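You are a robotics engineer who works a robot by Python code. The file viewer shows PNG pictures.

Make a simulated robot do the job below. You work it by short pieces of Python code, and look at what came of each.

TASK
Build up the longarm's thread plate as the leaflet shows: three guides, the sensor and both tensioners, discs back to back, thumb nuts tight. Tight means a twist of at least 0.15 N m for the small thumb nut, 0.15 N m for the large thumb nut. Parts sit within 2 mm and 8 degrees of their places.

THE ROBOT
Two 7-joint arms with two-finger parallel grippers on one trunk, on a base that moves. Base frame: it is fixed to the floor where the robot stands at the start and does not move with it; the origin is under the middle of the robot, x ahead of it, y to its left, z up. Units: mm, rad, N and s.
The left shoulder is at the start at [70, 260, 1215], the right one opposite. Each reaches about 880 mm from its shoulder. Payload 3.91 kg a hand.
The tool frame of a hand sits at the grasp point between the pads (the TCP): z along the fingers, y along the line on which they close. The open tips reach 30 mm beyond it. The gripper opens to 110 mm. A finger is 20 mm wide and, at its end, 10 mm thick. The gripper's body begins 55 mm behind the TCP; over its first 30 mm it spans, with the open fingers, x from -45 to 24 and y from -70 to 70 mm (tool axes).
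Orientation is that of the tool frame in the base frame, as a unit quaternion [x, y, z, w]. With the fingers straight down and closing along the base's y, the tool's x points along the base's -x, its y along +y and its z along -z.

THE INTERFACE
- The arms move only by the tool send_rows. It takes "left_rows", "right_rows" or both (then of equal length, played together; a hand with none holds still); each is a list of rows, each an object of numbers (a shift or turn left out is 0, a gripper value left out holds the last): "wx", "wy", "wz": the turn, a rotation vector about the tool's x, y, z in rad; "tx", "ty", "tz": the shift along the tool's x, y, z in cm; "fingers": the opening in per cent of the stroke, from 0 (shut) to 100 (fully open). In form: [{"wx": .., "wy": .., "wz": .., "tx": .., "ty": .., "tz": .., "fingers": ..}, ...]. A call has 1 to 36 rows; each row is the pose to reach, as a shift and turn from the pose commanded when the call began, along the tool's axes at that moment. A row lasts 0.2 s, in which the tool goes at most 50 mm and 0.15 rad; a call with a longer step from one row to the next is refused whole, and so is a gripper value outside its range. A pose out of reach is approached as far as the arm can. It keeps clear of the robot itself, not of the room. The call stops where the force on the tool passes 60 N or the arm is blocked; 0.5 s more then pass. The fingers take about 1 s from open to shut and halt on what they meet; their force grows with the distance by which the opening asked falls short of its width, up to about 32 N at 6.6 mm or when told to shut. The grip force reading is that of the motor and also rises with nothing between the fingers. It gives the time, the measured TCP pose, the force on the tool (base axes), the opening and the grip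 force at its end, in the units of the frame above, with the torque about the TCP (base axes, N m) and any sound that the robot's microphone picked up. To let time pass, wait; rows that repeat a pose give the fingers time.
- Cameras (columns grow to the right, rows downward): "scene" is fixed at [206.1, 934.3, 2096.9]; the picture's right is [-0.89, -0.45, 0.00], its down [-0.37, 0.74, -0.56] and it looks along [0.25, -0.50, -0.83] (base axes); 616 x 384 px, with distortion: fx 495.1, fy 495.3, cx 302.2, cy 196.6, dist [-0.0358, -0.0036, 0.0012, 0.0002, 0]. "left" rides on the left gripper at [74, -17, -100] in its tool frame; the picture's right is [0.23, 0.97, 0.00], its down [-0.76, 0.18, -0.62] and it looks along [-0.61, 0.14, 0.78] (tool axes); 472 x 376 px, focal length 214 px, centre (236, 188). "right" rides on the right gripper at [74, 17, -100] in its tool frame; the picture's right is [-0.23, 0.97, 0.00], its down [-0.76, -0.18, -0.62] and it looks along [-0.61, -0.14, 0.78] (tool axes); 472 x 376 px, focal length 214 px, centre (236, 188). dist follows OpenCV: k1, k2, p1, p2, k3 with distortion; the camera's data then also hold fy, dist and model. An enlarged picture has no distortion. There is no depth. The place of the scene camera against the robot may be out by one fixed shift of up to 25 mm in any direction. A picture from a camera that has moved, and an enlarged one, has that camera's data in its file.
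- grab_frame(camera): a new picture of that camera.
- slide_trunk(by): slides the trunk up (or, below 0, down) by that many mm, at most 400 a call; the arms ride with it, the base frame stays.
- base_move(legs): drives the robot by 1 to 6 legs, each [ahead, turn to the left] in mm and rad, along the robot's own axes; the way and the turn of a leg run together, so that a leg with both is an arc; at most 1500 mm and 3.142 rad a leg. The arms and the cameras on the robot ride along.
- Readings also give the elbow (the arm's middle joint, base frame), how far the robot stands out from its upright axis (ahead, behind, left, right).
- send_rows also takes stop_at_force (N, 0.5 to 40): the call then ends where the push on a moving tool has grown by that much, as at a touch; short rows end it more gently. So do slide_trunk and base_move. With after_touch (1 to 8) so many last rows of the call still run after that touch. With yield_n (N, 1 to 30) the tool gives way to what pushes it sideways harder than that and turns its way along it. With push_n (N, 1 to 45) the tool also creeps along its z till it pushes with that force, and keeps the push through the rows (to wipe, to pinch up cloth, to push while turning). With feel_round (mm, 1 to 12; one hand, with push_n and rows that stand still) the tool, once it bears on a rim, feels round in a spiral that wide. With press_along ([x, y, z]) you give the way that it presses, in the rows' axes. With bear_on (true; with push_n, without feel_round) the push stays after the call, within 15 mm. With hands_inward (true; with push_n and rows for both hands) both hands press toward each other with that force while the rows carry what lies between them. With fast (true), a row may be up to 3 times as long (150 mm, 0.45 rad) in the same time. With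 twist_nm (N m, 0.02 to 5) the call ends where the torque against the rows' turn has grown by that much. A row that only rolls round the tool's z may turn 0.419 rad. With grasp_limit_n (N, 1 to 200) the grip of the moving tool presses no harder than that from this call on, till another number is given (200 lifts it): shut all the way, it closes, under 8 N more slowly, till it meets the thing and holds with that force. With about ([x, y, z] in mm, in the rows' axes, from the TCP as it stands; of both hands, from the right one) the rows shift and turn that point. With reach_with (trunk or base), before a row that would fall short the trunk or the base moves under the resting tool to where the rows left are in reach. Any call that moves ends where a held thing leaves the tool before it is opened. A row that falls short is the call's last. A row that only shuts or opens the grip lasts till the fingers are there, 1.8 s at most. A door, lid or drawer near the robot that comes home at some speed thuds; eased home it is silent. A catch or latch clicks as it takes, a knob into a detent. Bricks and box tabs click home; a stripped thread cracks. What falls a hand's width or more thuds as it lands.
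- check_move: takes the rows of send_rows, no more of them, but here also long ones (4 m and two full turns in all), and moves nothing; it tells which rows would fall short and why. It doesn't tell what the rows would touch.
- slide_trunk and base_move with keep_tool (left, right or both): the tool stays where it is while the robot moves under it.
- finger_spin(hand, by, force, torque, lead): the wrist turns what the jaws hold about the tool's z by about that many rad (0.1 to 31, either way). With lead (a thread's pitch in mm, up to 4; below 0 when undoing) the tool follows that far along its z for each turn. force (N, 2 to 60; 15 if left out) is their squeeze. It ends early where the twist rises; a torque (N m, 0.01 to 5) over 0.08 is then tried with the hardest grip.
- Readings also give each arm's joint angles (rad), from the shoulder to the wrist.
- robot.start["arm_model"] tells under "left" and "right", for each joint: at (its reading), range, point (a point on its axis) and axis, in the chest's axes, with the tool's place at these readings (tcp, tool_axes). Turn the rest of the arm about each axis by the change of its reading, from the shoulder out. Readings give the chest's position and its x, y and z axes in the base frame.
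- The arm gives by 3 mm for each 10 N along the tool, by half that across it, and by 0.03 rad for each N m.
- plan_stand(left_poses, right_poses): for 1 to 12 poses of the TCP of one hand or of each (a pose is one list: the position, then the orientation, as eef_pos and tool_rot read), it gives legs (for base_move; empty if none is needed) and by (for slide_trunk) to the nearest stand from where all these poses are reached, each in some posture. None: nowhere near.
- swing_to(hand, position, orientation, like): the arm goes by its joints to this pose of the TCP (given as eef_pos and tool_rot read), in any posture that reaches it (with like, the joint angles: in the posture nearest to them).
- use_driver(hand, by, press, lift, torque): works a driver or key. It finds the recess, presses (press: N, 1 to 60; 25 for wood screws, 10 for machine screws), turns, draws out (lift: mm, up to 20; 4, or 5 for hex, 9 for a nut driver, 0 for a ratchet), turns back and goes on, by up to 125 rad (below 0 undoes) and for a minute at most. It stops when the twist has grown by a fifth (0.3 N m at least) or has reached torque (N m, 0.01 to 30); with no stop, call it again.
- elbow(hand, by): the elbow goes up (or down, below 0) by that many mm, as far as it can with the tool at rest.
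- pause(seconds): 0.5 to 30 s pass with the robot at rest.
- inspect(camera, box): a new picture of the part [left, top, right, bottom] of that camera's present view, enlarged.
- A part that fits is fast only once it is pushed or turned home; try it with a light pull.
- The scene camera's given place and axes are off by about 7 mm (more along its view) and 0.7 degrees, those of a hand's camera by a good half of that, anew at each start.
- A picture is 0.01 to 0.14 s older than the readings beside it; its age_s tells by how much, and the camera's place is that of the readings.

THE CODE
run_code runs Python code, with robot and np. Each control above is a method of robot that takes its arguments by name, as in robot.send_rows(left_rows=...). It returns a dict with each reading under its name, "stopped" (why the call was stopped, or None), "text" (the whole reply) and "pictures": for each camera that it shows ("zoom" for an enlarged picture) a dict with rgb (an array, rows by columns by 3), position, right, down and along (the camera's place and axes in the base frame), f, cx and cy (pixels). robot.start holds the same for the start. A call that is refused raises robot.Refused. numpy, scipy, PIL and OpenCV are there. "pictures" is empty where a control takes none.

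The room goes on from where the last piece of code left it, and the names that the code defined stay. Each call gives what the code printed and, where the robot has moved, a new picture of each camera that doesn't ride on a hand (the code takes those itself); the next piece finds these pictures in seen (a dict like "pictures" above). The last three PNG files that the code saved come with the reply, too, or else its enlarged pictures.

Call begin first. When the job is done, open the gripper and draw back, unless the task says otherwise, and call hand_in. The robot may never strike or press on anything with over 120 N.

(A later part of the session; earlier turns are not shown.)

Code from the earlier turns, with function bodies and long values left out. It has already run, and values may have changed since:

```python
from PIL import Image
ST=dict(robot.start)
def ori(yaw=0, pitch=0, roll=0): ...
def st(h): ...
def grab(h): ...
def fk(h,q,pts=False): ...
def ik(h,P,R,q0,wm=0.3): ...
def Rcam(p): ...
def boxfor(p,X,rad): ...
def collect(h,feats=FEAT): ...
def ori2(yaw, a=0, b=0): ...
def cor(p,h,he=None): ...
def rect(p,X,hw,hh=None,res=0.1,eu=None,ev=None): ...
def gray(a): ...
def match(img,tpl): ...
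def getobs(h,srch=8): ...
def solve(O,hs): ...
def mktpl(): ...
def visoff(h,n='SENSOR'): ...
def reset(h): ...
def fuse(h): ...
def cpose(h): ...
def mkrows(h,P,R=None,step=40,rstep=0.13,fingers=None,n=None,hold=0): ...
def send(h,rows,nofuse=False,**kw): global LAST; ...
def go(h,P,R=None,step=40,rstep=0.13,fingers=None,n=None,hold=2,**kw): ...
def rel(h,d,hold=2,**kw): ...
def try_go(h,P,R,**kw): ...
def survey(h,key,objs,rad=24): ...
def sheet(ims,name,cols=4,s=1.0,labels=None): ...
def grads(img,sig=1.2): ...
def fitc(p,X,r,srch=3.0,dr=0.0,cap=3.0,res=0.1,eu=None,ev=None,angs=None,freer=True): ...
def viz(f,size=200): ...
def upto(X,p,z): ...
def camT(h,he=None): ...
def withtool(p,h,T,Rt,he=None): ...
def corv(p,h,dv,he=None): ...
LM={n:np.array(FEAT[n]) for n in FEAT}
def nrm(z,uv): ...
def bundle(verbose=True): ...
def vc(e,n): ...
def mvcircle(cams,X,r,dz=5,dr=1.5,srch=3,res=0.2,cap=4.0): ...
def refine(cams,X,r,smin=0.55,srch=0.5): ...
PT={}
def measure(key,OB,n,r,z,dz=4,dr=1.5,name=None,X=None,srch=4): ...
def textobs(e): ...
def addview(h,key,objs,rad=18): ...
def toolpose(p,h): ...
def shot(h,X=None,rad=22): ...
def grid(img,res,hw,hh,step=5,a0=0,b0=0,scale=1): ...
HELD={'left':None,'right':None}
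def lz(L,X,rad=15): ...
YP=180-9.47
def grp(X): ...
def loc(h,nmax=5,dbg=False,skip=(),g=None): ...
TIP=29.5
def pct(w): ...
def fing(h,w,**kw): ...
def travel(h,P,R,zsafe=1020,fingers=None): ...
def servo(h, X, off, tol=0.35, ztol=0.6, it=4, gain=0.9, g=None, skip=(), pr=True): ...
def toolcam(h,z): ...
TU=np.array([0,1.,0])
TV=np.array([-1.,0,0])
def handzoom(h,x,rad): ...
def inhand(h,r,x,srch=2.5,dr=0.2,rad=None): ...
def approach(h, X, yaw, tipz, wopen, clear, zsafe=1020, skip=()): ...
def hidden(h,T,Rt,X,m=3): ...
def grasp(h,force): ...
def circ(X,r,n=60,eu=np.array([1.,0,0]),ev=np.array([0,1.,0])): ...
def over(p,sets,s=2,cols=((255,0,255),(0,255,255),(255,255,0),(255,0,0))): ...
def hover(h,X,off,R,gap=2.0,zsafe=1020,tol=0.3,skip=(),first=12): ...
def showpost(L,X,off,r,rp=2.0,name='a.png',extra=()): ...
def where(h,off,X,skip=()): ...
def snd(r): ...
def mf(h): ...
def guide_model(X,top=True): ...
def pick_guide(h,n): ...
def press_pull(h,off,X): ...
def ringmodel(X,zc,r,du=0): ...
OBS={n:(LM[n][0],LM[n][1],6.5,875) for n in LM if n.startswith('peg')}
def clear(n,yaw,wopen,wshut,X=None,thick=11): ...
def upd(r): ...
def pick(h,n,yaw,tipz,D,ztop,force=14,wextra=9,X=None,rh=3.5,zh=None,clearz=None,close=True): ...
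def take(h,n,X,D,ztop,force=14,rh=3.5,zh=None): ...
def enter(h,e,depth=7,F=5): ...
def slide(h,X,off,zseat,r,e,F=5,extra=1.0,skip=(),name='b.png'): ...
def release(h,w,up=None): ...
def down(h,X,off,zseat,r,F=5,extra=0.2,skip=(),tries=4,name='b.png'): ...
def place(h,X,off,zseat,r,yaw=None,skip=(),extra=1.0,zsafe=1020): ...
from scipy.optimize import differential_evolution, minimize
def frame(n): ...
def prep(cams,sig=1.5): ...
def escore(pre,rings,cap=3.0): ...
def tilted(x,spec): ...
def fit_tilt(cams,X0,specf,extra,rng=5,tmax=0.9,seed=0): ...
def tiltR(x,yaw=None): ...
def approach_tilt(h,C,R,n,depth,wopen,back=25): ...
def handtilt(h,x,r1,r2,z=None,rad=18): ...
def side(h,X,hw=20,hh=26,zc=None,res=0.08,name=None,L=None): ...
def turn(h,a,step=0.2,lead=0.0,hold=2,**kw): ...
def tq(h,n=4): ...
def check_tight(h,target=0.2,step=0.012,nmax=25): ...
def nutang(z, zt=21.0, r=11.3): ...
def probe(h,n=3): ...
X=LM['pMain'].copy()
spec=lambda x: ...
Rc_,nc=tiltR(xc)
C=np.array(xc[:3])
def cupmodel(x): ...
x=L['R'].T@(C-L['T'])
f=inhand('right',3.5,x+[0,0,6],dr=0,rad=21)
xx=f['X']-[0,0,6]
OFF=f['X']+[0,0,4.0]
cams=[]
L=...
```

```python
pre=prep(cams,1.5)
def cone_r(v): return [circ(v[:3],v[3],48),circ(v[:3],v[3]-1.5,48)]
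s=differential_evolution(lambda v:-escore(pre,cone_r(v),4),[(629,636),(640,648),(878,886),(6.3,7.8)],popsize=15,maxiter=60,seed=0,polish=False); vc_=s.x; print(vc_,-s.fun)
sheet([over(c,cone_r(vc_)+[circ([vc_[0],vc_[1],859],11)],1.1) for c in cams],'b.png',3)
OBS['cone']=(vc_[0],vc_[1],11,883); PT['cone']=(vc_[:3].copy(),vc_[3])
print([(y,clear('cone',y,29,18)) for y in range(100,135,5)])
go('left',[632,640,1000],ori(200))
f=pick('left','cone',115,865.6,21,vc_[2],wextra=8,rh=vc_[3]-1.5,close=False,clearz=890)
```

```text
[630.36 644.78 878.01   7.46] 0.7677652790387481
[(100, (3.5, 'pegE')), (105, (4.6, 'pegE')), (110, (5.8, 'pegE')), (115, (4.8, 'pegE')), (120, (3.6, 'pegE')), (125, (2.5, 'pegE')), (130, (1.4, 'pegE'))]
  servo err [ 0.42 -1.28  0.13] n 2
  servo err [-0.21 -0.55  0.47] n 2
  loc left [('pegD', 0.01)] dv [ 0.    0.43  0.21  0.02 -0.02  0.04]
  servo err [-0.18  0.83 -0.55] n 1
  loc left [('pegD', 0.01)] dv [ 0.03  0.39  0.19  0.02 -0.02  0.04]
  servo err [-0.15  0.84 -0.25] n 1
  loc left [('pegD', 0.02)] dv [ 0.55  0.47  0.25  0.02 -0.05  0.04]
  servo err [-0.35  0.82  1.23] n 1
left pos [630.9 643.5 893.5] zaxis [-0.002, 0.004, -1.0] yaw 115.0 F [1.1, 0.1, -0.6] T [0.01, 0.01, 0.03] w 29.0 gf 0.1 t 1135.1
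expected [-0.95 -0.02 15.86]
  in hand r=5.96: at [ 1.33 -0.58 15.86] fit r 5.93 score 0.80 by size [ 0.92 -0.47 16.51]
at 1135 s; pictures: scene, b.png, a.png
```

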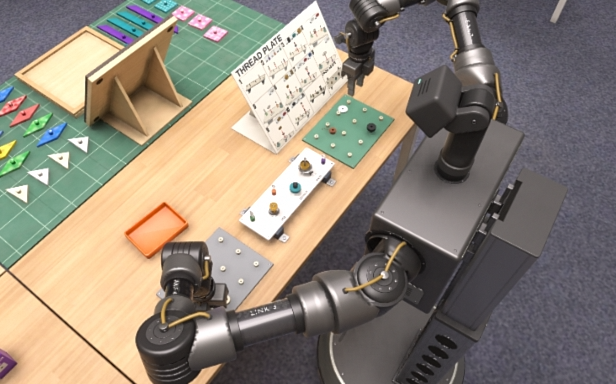

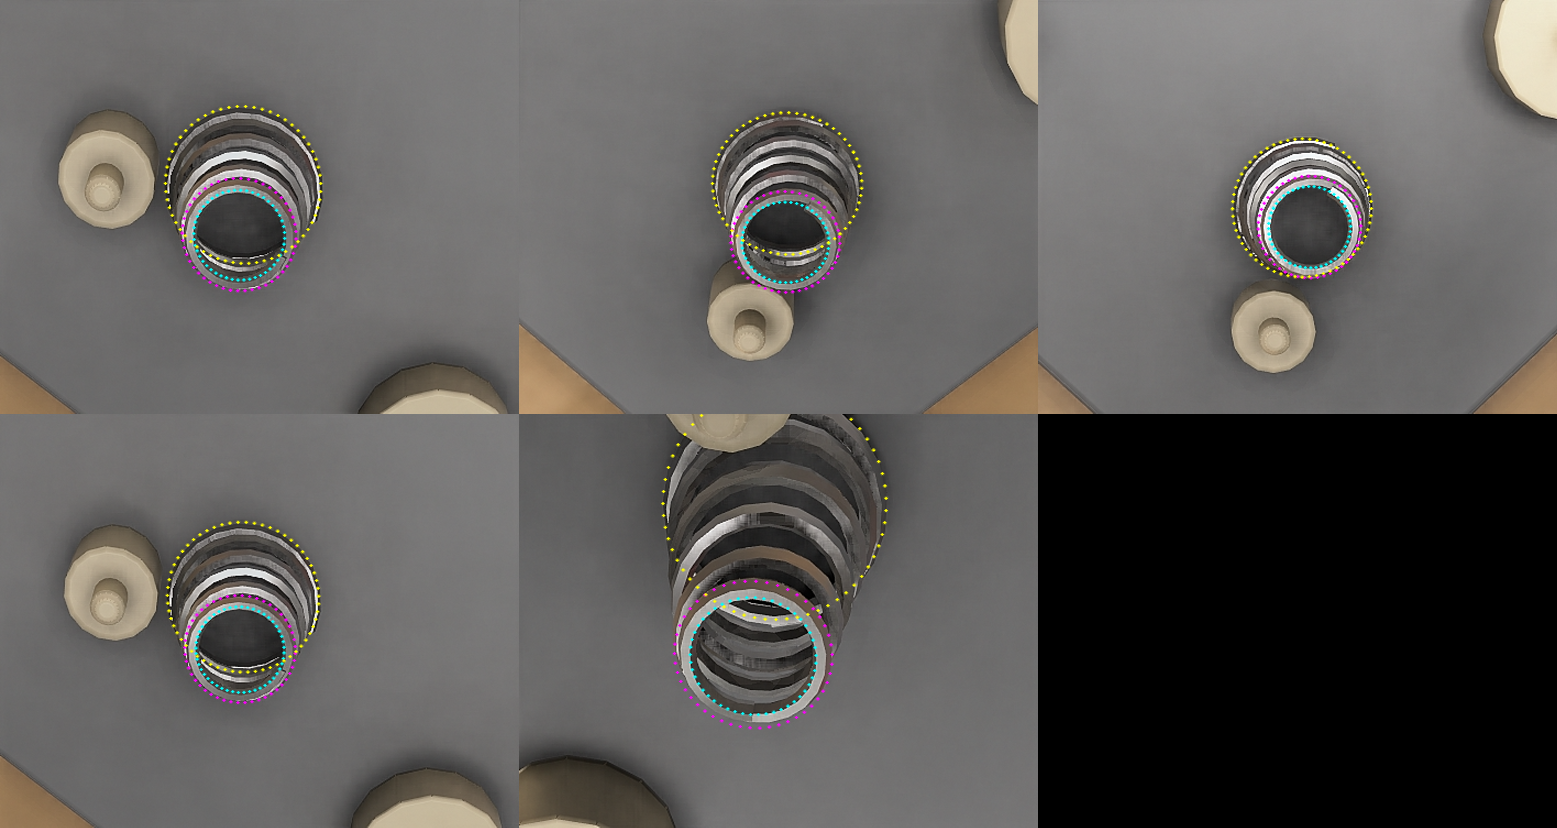

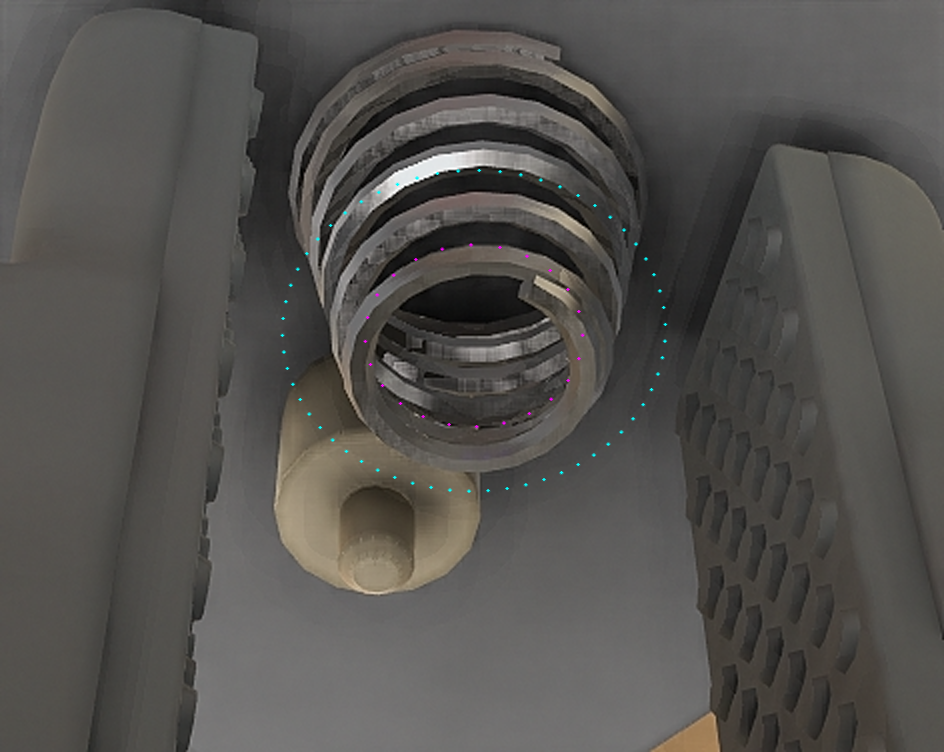

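```python
Cn=np.array([vc_[0],vc_[1],878.1])
L,e=servo('left',[Cn[0],Cn[1],865.8],[0,0.2,TIP],tol=0.5,ztol=0.5,it=4)
def conemodel(x): return [circ(x,7.3),circ(x,5.9),circ(x+[0,0,19.3],10.8)]
x=L['R'].T@(Cn-L['T']); print(x); z0=handzoom('left',x+[0,0,6],17)
grasp('left',14); L=loc('left'); x1=L['R'].T@(Cn-L['T']); print(x1); z1=handzoom('left',x+[0,0,6],17)
r=rel('left',[0,0,14],step=3,stop_at_force=6); rel('left',[0,0,25],step=12); st('left'); HELD['left']=(10,40)
z2=handzoom('left',x+[0,0,6],17)
sheet([over(z0,conemodel(x),1.3),over(z1,conemodel(x1),1.3),over(z2,conemodel(x1),1.3)],'a.png',3)
```

```text
loc left [('pegD', 0.02)] dv [ 0.55  0.46  0.25  0.02 -0.05  0.04]
  servo err [-0.17  0.9   1.43] n 1
  loc left [('pegD', 0.02)] dv [ 0.32  0.77  0.33  0.03 -0.05  0.06]
  servo err [0.19 0.07 0.46] n 1
[-0.01  0.01 16.74]
left pos [630.4 644.  894.7] zaxis [-0.003, 0.002, -1.0] yaw 115.0 F [0.4, -0.8, 1.2] T [0.01, 0.04, -0.01] w 17.6 gf 12.4 t 1137.6
  loc left [('pegD', 0.02)] dv [ 0.37  0.71  0.31  0.03 -0.05  0.05]
[-0.31  0.27 16.93]
left pos [630.3 645.5 934.1] zaxis [-0.002, 0.004, -1.0] yaw 115.0 F [0.8, 0.1, -0.7] T [-0.02, -0.02, 0.0] w 17.6 gf 12.8 t 1140.3
at 1140 s; pictures: scene, a.png
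```

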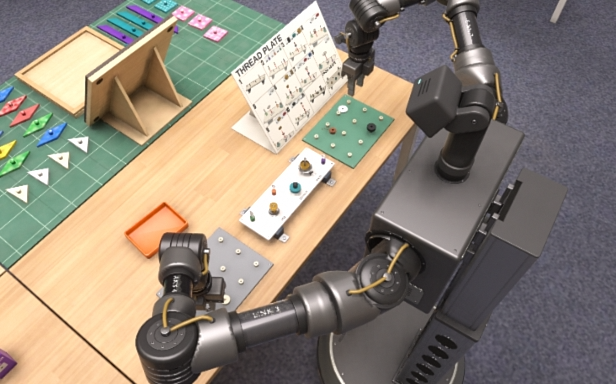

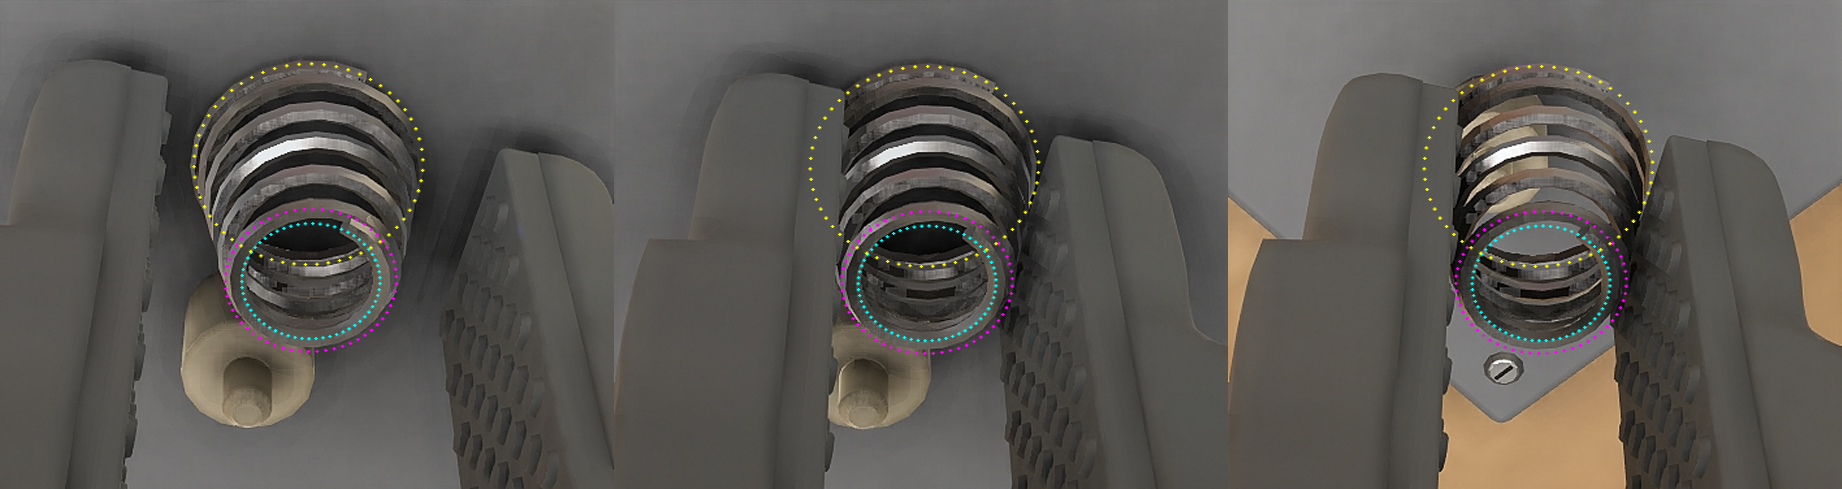

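```python
OBS.pop('cone'); OFF=np.array([-0.05,0.2,36.7])
L,B=place('left',X,OFF,913.7,10.8,skip=('pMain',),extra=0.5,zsafe=1030)
```

```text
servo err [ 1.04 -0.26 -1.11] n 4
  servo err [-0.03 -0.21 -0.06] n 4
  servo err [-0.41  0.4   0.08] n 4
  servo err [-0.76  0.95  0.02] n 3
  servo err [-0.78 -0.64 -1.12] n 4
  servo err [-0.09  0.14  0.13] n 3
 entered [-0.17, -0.07, -0.6]
  foot at z 945.64, off axis [0.1  1.29] n 3
 near [0.07, -0.11, -0.17]
  foot at z 916.82, off axis [-0.05 -0.44] n 2
 seated [0.41, -0.26, 1.4]
  foot at z 913.92, off axis [-0.29 -0.77] n 2
at 1159 s; pictures: scene, a.png, b.png
```

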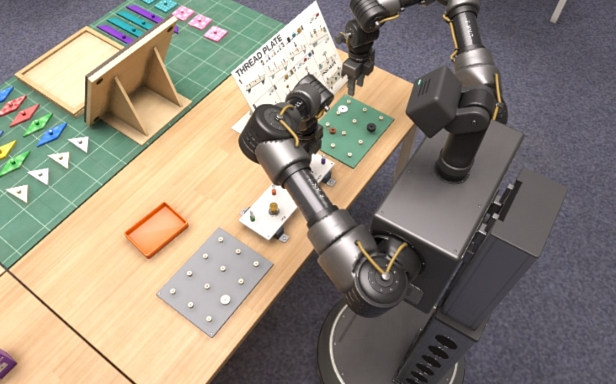

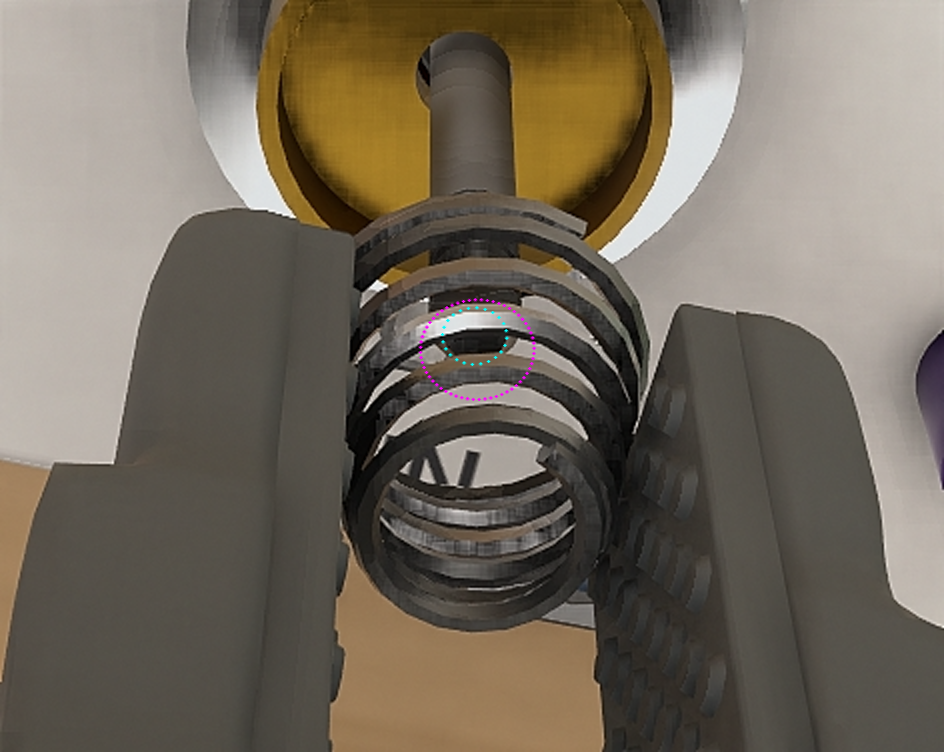

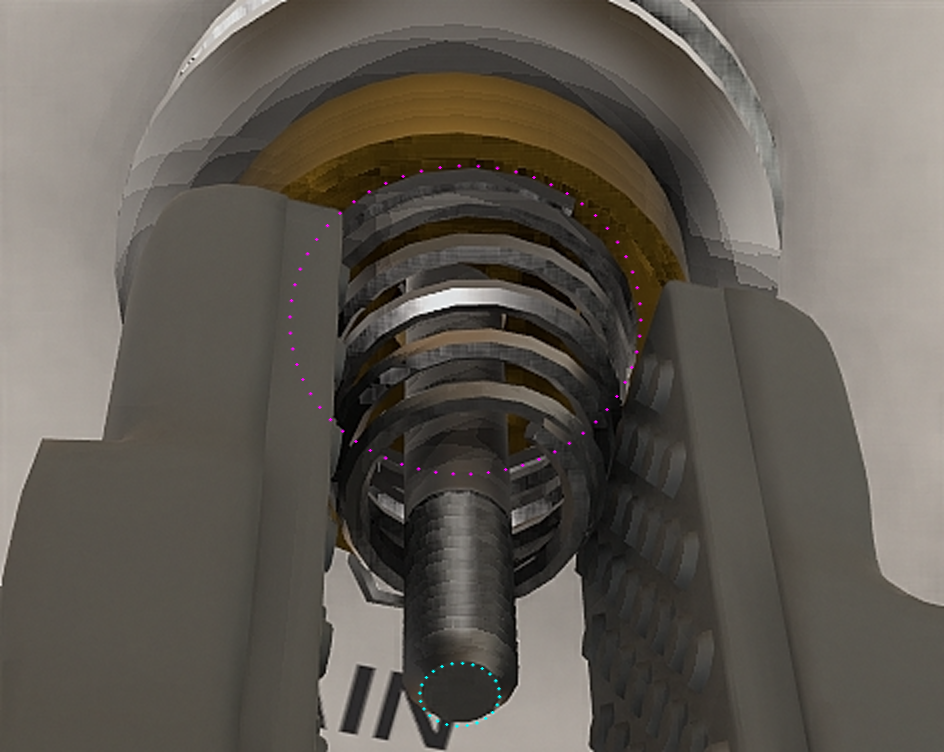

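```python
rel('left',[0.3,0.75,0.8],n=1,nofuse=True); L,B=where('left',OFF,X,('pMain',))
d=X-B; rel('left',[d[0]*.5,d[1]*.5,913.6-B[2]],n=2,nofuse=True,stop_at_force=3); L,B=where('left',OFF,X,('pMain',))
release('left',30,1030)
L=loc('left'); z=lz(L,[X[0],X[1],925],26); Image.fromarray(over(z,[circ([X[0],X[1],933.6],7.3),circ([X[0],X[1],914.3],10.8)])).save('b.png')
travel('left',[635,330,1030],ori2(262,-45),zsafe=1050,fingers=100)
f=pick('right','dial',258,859.6,32,863.4,force=16,clearz=880)
```

```text
foot at z 913.98, off axis [-0.61 -0.18] n 2
  foot at z 914.08, off axis [0.37 0.11] n 2
  servo err [-0.83 -2.33  0.43] n 3
  servo err [-0.89 -0.65 -0.11] n 3
  servo err [-0.06  0.    0.46] n 3
  servo err [0.72 0.1  0.72] n 3
  servo err [-0.8   0.57 -0.43] n 3
  servo err [ 0.5   0.17 -0.11] n 3
right pos [ 615.2 -163.   888.9] zaxis [-0.003, 0.0, -1.0] yaw -102.0 F [0.1, -0.8, -0.4] T [-0.03, 0.01, -0.03] w 41.1 gf 0.2 t 1176.7
expected [ 0.27  0.44 25.81]
  in hand r=3.50: at [ 0.27  0.44 25.81] fit r 3.51 score 1.00 by size [ 0.56  0.51 25.31]
right pos [ 615.1 -163.2  888.8] zaxis [0.006, 0.005, -1.0] yaw -102.1 F [0.0, 0.9, 0.0] T [0.02, -0.02, 0.03] w 30.7 gf 13.9 t 1178.3
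  in hand r=3.50: at [ 0.34 -0.06 25.68] fit r 3.52 score 1.00 by size [ 0.75  0.05 24.98]
right pos [ 613.1 -163.9  930. ] zaxis [0.006, 0.005, -1.0] yaw -102.1 F [0.7, 1.1, -0.2] T [0.01, 0.0, -0.01] w 30.7 gf 13.8 t 1181.0
  in hand r=3.50: at [ 0.34 -0.06 25.68] fit r 3.53 score 1.00 by size [ 0.97  0.11 24.6 ]
at 1181 s; pictures: scene, b.png, a.png
```

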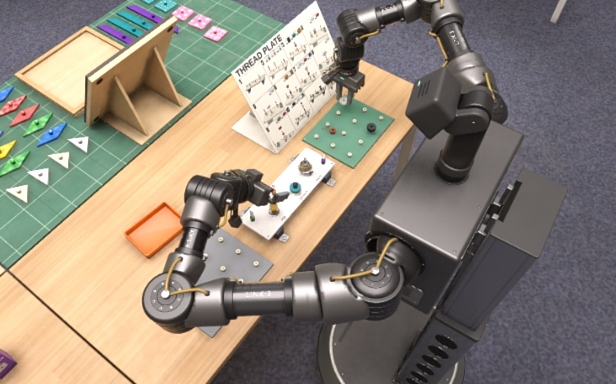

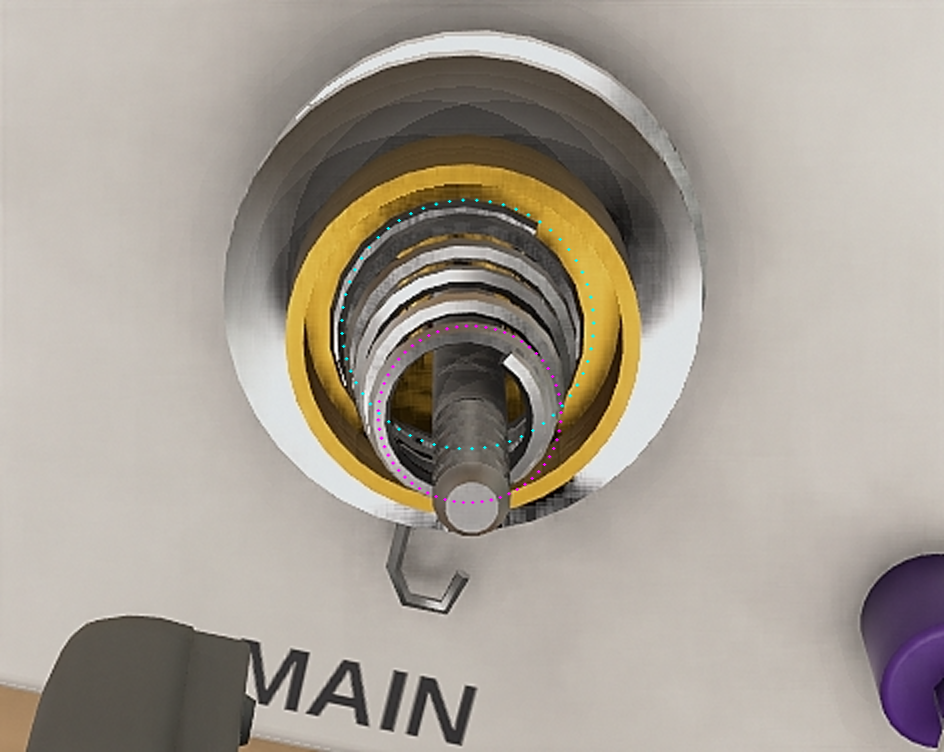

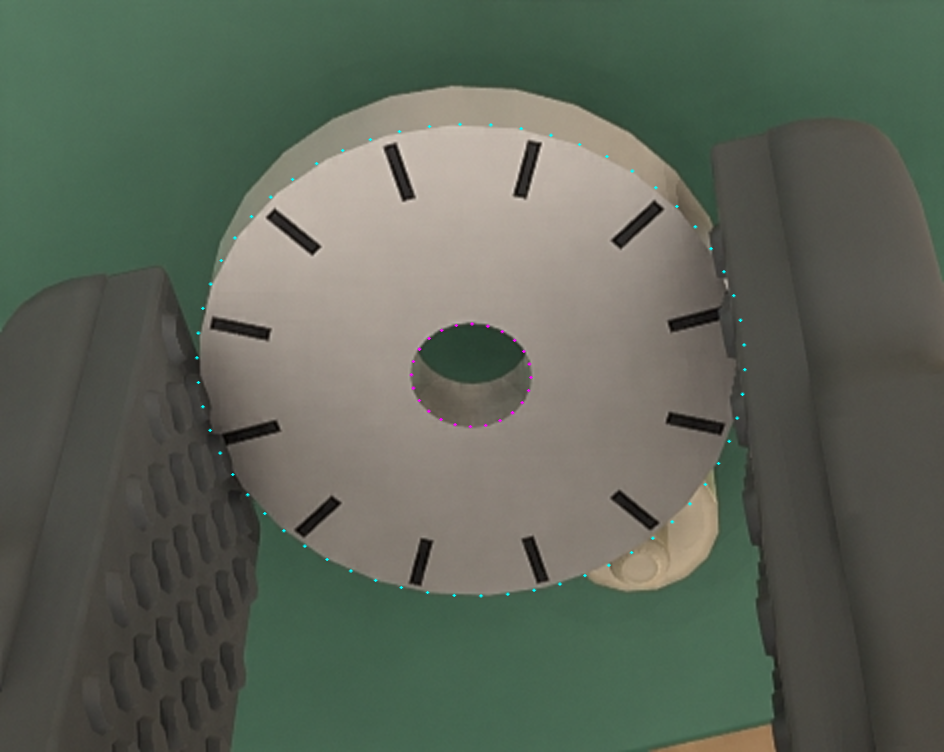

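```python
OFF=f['X']+[0,0,5.0]
L,B=place('right',X,OFF,933.9,16,yaw=168,skip=('pMain',),extra=0.6,zsafe=1030)
side('left',X,zc=925,hw=28,hh=32,name='c.png');
```

```text
servo err [ 0.92 -2.16  0.08] n 4
  servo err [-0.13 -0.15 -0.82] n 4
  servo err [-0.2   0.61  0.77] n 4
  servo err [-0.51  0.29 -0.81] n 4
  servo err [ 0.13  0.92 -0.39] n 4
  servo err [ 0.33 -0.12  0.08] n 4
 entered [-0.23, 0.35, 0.45]
  foot at z 945.68, off axis [-0.14  0.2 ] n 4
 near [-0.58, 0.34, 1.98]
  foot at z 937.80, off axis [ 0.06 -0.62] n 4
 seated [-0.73, -0.16, 2.78]
  foot at z 934.55, off axis [0.03 0.35] n 4
at 1197 s; pictures: scene, a.png, b.png, c.png
```

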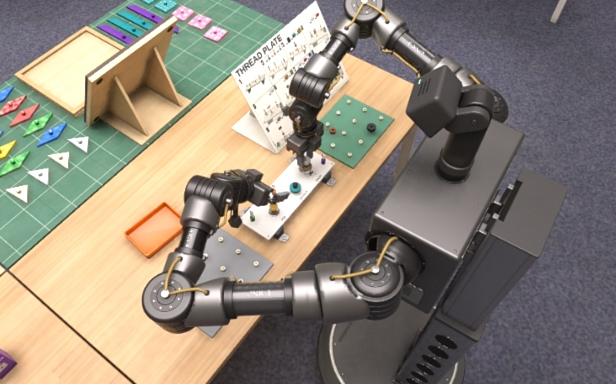

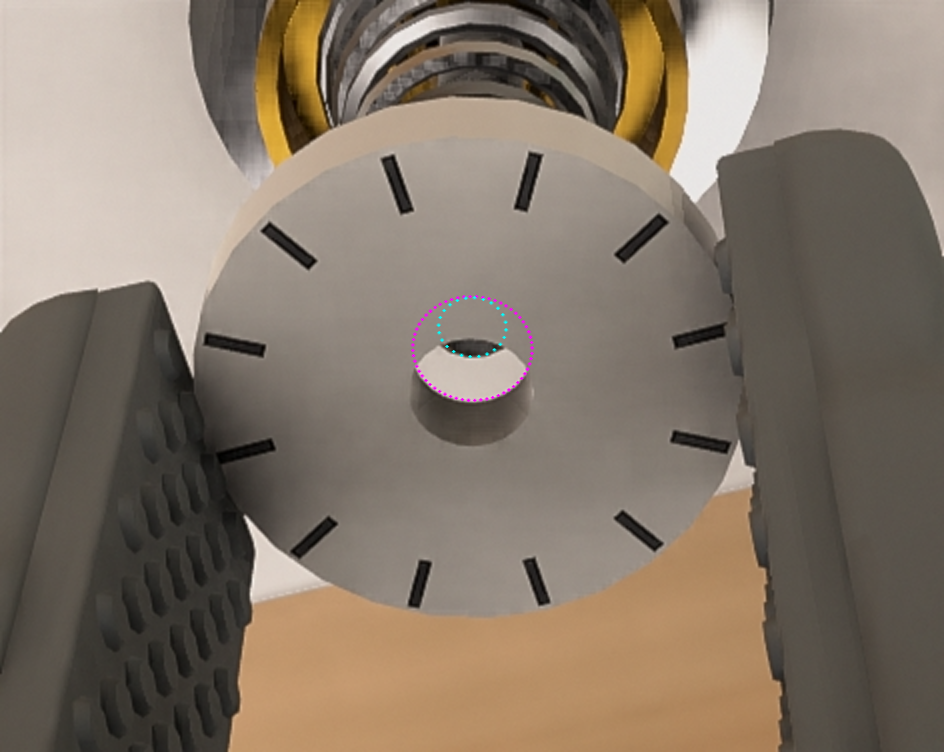

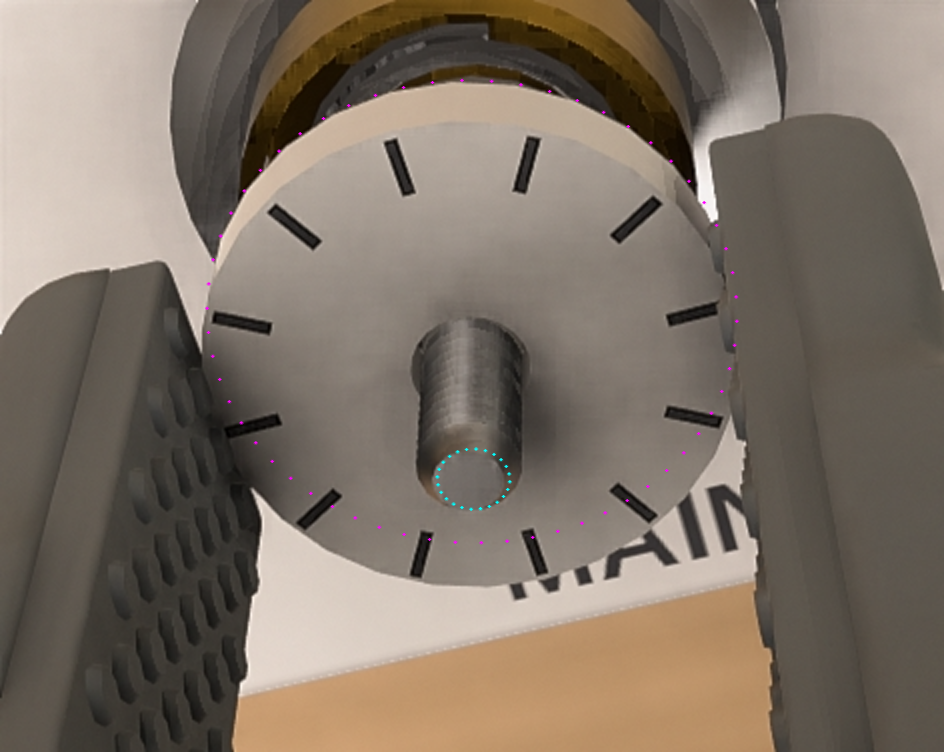

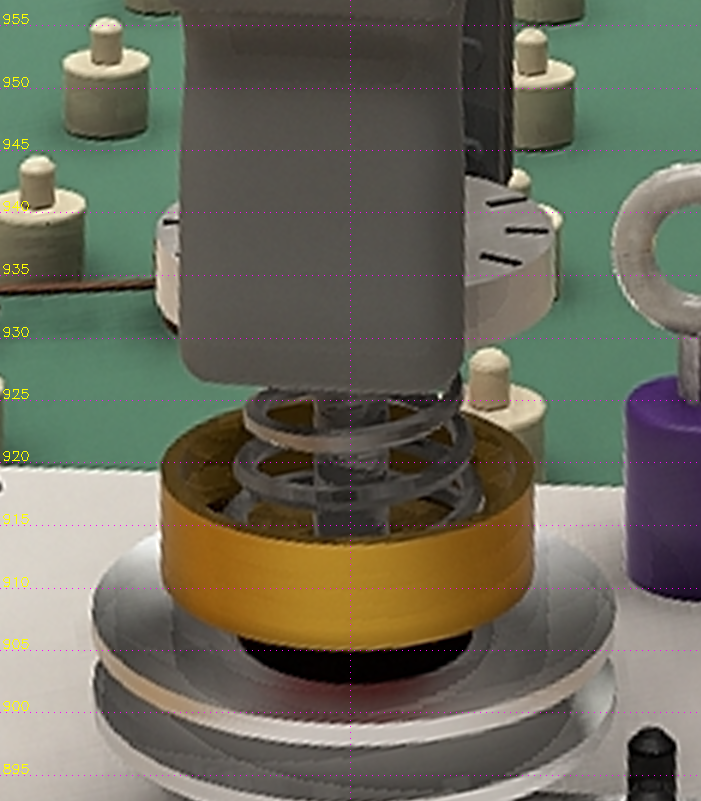

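```python
release('right',41,1030); travel('right',[520,-80,1030],ori(200))
side('left',X,zc=925,hw=28,hh=32,name='c.png');
Ck=PT['knut'][0].copy()
L=approach('right',Ck,225,873.3,39,890)
x=L['R'].T@(Ck-L['T']); print('expected',x)
v,z,rg_=handtilt('right',x,3.3,14.5,rad=20); Image.fromarray(over(z,rg_)).save('a.png')
```

```text
servo err [-0.89 -1.38  1.23] n 2
  servo err [-0.41  0.14  0.39] n 2
  loc right [('pegI', 0.02)] dv [-0.01  0.66 -0.48  0.09  0.04  0.05]
  servo err [ 1.38  0.24 -0.78] n 1
  loc right [('pegI', 0.02)] dv [ 0.07  0.68 -0.51  0.1   0.04  0.06]
  servo err [ 0.84  0.18 -0.65] n 1
  loc right [('pegI', 0.02)] dv [ 0.23  0.49 -0.41  0.08  0.02  0.07]
  servo err [0.79 0.75 0.15] n 1
right pos [ 493.9 -116.   903.2] zaxis [-0.004, -0.002, -1.0] yaw -135.2 F [0.7, -0.2, -0.5] T [-0.02, 0.05, -0.02] w 38.9 gf 0.0 t 1207.1
expected [ 1.09  0.01 19.98]
  in hand [0.79 0.76] tilt x,y deg [ 1.91 -1.24] scale 1.003 score 0.92
at 1207 s; pictures: scene, c.png, a.png
```

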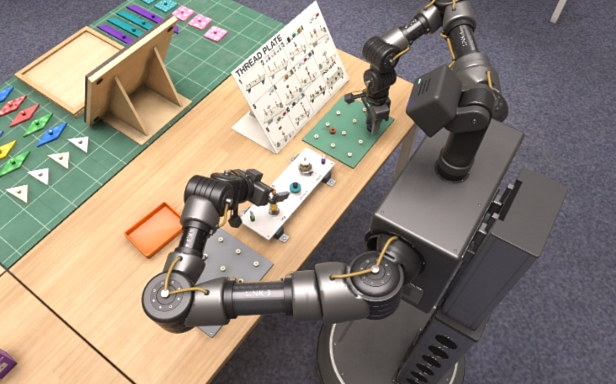

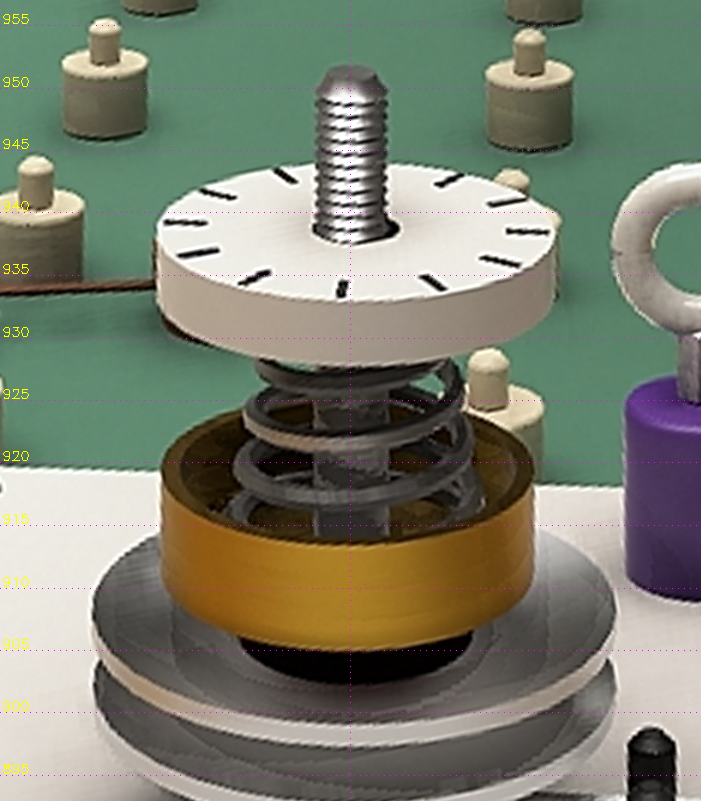

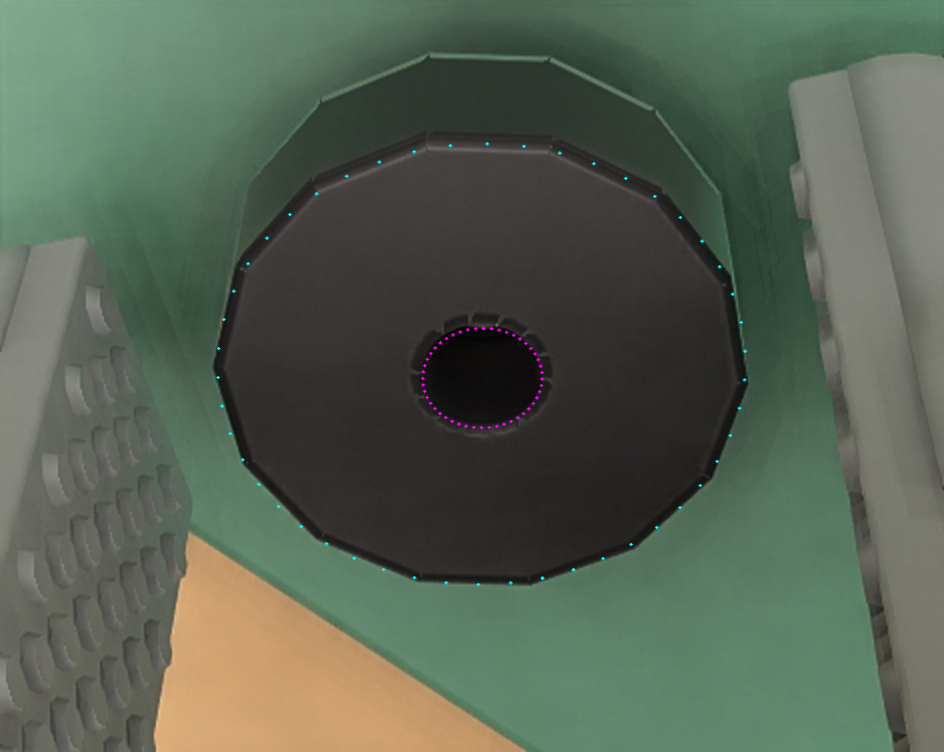

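```python
for i in range(3):
    if np.hypot(v[0],v[1]+0.1)<0.45: break
    p,R=cpose('right'); rel('right',R.apply([v[0]*.7,(v[1]+0.1)*.7,0])); L=loc('right'); x=L['R'].T@(Ck-L['T'])
    v,z,rg_=handtilt('right',np.array([v[0]*.3,v[1]*.3,x[2]]),3.3,14.5,rad=20)
grasp('right',25); OBS.pop('knut'); L=loc('right'); x=L['R'].T@(Ck-L['T']); print(x); x[:2]=0
r=rel('right',[0,0,14],step=3,stop_at_force=6); rel('right',[0,0,25],step=12); st('right'); HELD['right']=(10,40)
v,z,rg_=handtilt('right',x,3.3,14.5,rad=20); Image.fromarray(over(z,rg_)).save('a.png')
g=fitc(z,x,14.45,srch=2,eu=TU,ev=TV,angs=np.radians(np.r_[np.arange(-140,-39,5),np.arange(40,141,5)]),freer=False); print(g['X'],g['s'])
```

```text
loc right [('pegI', 0.02)] dv [ 0.97  0.18 -0.23  0.04 -0.02  0.1 ]
  in hand [ 0.38 -0.61] tilt x,y deg [ 2.02 -1.24] scale 0.999 score 0.92
  loc right [('pegI', 0.02)] dv [ 0.33  0.43 -0.38  0.08  0.01  0.08]
  in hand [-0.42  0.05] tilt x,y deg [0.83 2.06] scale 1.004 score 0.93
right pos [ 495.8 -115.2  903.6] zaxis [-0.004, 0.0, -1.0] yaw -135.2 F [0.6, 0.9, 1.2] T [0.01, 0.02, 0.03] w 28.5 gf 25.4 t 1210.1
  loc right [('pegI', 0.02)] dv [ 0.33  0.42 -0.38  0.07  0.01  0.08]
[-0.6  -0.77 20.88]
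right pos [ 496.1 -115.3  941.1] zaxis [-0.004, -0.002, -1.0] yaw -135.2 F [0.2, -0.2, -0.2] T [-0.04, 0.02, 0.0] w 28.5 gf 25.5 t 1212.8
  in hand [-0.45 -0.09] tilt x,y deg [1.41 1.77] scale 0.999 score 0.85
[-0.58  0.16 20.88] 0.9273502230644226
at 1213 s; pictures: scene, a.png
```

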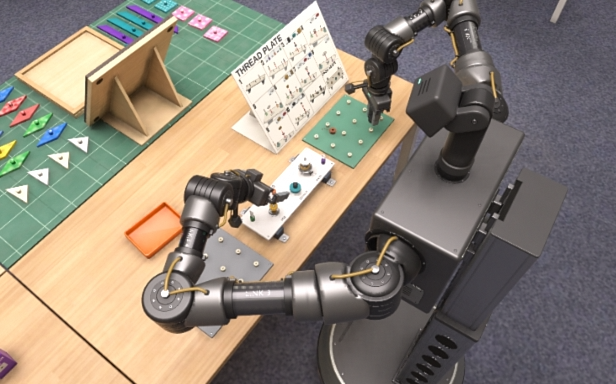

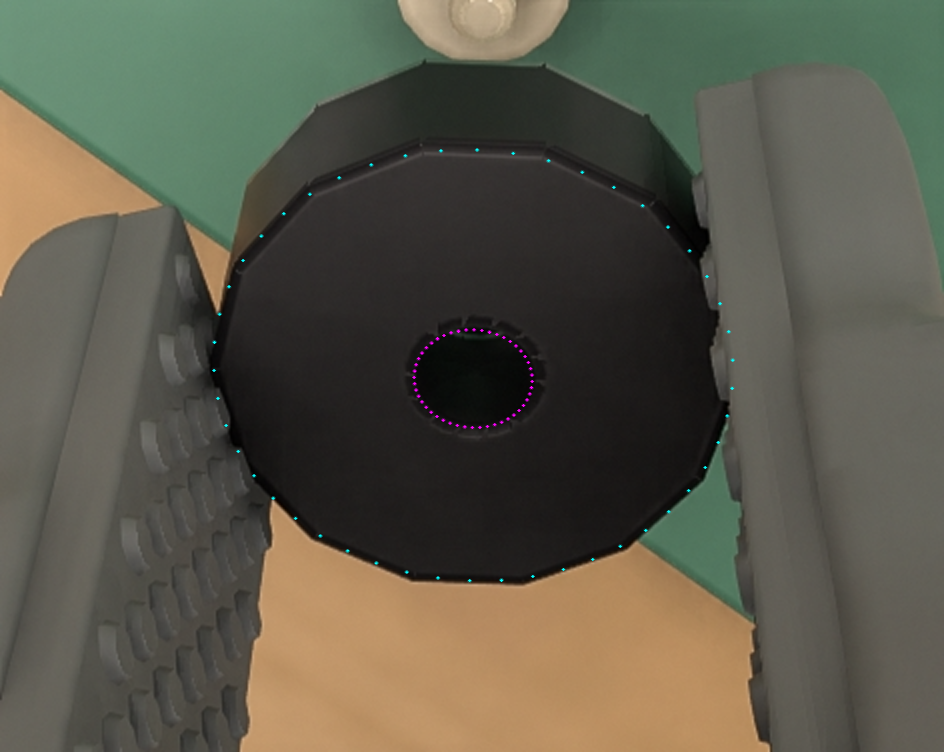

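```python
OFF=np.array([-0.5,-0.1,20.9+14.3]); X=LM['pMain'].copy()
travel('right',[590,60,1030],ori(270),zsafe=1030)
L,e=hover('right',X,OFF,ori(330),skip=('pMain',),tol=0.35,zsafe=1030); print(ST['right_joint angles'])
A=side('left',X,zc=950,hw=24,hh=24)
if np.hypot(*e[:2])<0.6:
    r=enter('right',e,7,3); print(mf('right')); L,B=where('right',OFF,X,('pMain',))
    if not r['stopped']:
        d=X-B; r=rel('right',[d[0]*.5,d[1]*.5,-7],n=11,hold=2,stop_at_force=3,nofuse=True); print(mf('right')); L,B=where('right',OFF,X,('pMain',))
sheet([A,side('left',X,zc=950,hw=24,hh=24)],'a.png',2)
```

```text
servo err [ 0.49 -1.94  0.34] n 2
  servo err [ 0.81 -0.58 -0.89] n 2
  servo err [-0.8  -0.06  1.43] n 2
  servo err [-0.14  0.27 -0.71] n 2
[1.96, 0.229, -2.028, 1.974, -1.098, 0.209, -2.595]
[0.01, -0.11, -0.49]
  foot at z 946.17, off axis [-0.33 -0.52] n 2
STOPPED: stopped in row 6 (right hand): the force on the tool changed by as much as was asked; the commanded pose now lies on the row's line, as far along as the tool got
[-1.2, -0.7, -1.0]
  foot at z 942.89, off axis [-0.3   0.14] n 2
at 1226 s; pictures: scene, a.png
```

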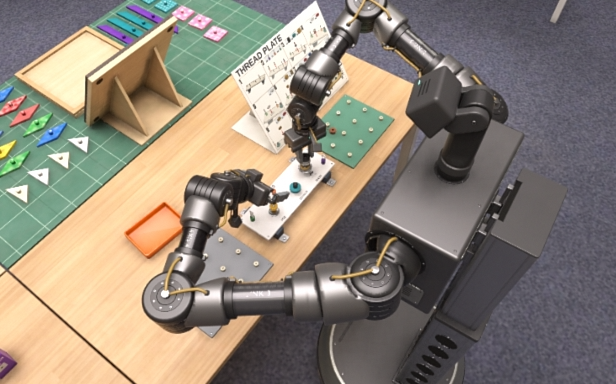

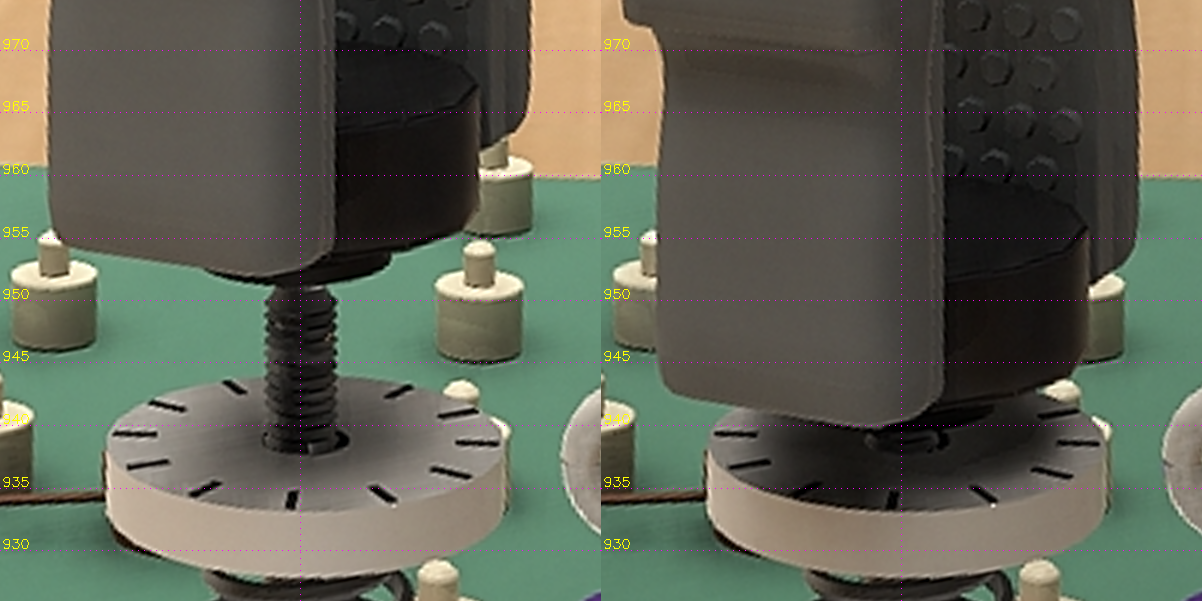

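```python
for k in range(3):
    r=turn('right',1.7,push_n=3,twist_nm=0.15,about=[-0.4,0,25]); print(mf('right')); st('right'); L,B=where('right',OFF,X,('pMain',))
    if r['stopped']: break
print(ST['right_joint angles'])
side('left',X,zc=945,hw=24,hh=24,name='b.png');
```

```text
[1.46, -0.01, 2.46]
right pos [607.9 144.8 977.1] zaxis [0.0, 0.004, -1.0] yaw -127.5 F [0.5, -0.2, 3.0] T [0.02, 0.04, 0.04] w 28.2 gf 24.7 t 1228.0
  foot at z 942.59, off axis [0.33 0.33] n 3
[2.37, 0.54, 3.85]
right pos [607.9 143.2 976.4] zaxis [0.002, -0.005, -1.0] yaw 135.0 F [2.7, 1.5, 2.9] T [-0.03, -0.03, 0.02] w 28.2 gf 24.5 t 1230.3
  foot at z 942.57, off axis [ 0.44 -0.11] n 2
[-0.13, -0.41, 2.03]
right pos [606.6 142.1 976.4] zaxis [0.003, -0.003, -1.0] yaw 37.7 F [1.1, 0.2, 2.7] T [0.05, 0.03, 0.05] w 28.5 gf 24.9 t 1232.8
  foot at z 941.93, off axis [-0.11 -0.14] n 5
[1.686, 0.293, -1.66, 1.936, -1.48, 0.08, 2.438]
at 1233 s; pictures: scene, b.png
```

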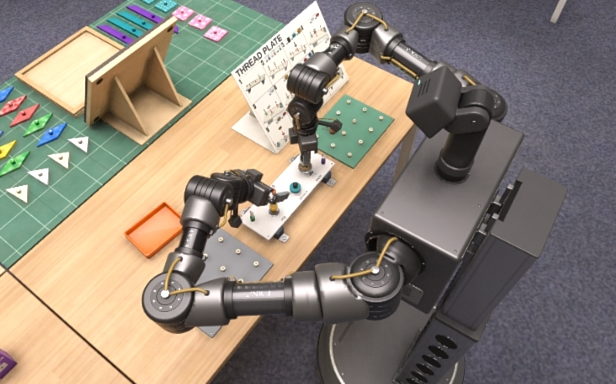

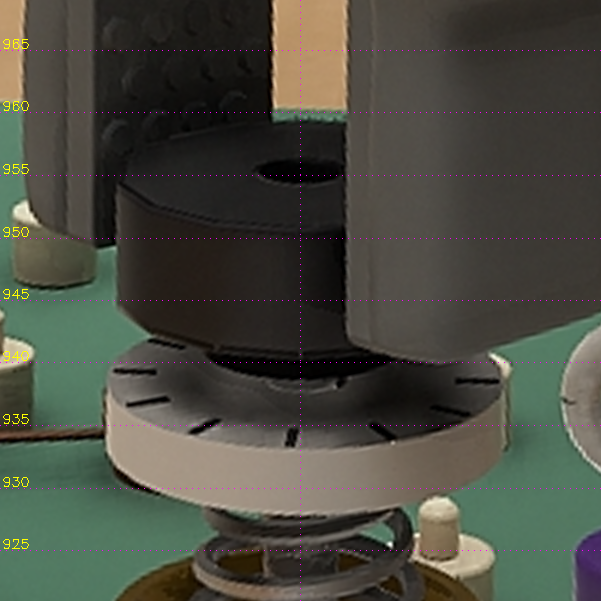

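```python
rel('right',[0,0,0.6],n=1,nofuse=True); fing('right',38); HELD['right']=None
p,R=cpose('right'); go('right',p,ori(140)); go('right',p,ori(235))
L,e=servo('right',[X[0],X[1],947.2],[0,-0.1,TIP],tol=0.45,ztol=0.8,it=4,skip=('pMain',))
r=upd(robot.finger_spin(hand='right',by=14,force=15,torque=0.22,lead=1.0)); reset('right')
print({k:v for k,v in r.items() if k not in robot.start or k=='stopped'}); st('right'); print(ST['right_joint angles'])
side('left',X,zc=935,hw=26,hh=30,name='b.png');
```

```text
servo err [ 0.76  0.29 -0.14] n 3
  servo err [ 0.77  0.35 -0.11] n 3
  servo err [-0.34 -0.25  0.09] n 3
{'stopped': None, 'left_mean force': [0.15, 0.0, -0.07], 'right_mean force': [-0.01, -0.25, -0.39], 'fingers rolled': 13.998, 'strokes': 6}
right pos [605.9 144.6 975.3] zaxis [0.016, 0.006, -1.0] yaw 152.8 F [-0.7, -0.1, 0.1] T [-0.01, 0.02, -0.05] w 43.2 gf 0.1 t 1290.6
[1.698, 0.298, -1.667, 1.951, -1.464, 0.075, 0.438]
at 1291 s; pictures: scene, b.png
```

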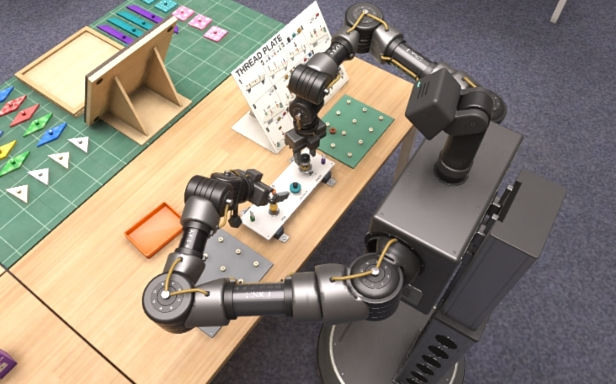

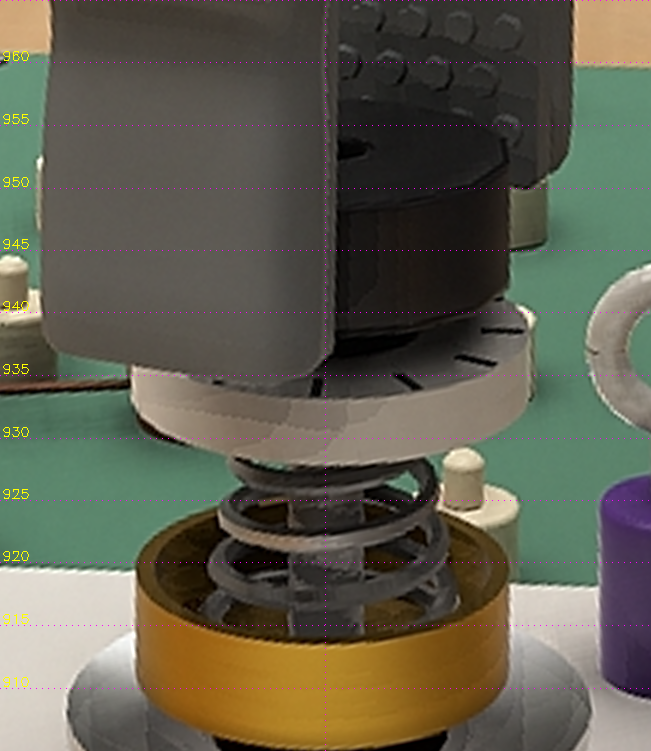

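```python
p,R=cpose('right'); go('right',p,ori(235))
L,e=servo('right',[X[0],X[1],945.3],[0,-0.1,TIP],tol=0.45,ztol=0.8,it=4,skip=('pMain',))
r=upd(robot.finger_spin(hand='right',by=14,force=15,torque=0.22,lead=1.0)); reset('right')
print({k:v for k,v in r.items() if k not in robot.start or k=='stopped'}); st('right'); print(ST['right_joint angles'])
side('left',X,zc=925,hw=28,hh=36,name='b.png');
```

```text
servo err [ 0.04  0.12 -0.31] n 3
{'stopped': 'the twist at the wrist rose to the torque asked for', 'left_mean force': [-0.05, -0.09, -0.06], 'right_mean force': [-0.02, 0.19, 0.09], 'fingers rolled': 5.882, 'strokes': 4}
right pos [606.3 143.9 973.7] zaxis [0.005, 0.007, -1.0] yaw 75.9 F [-0.2, -0.2, -0.3] T [0.02, 0.0, 0.02] w 44.1 gf 0.1 t 1320.8
[1.682, 0.297, -1.656, 1.936, -1.478, 0.077, 1.766]
at 1321 s; pictures: scene, b.png
```

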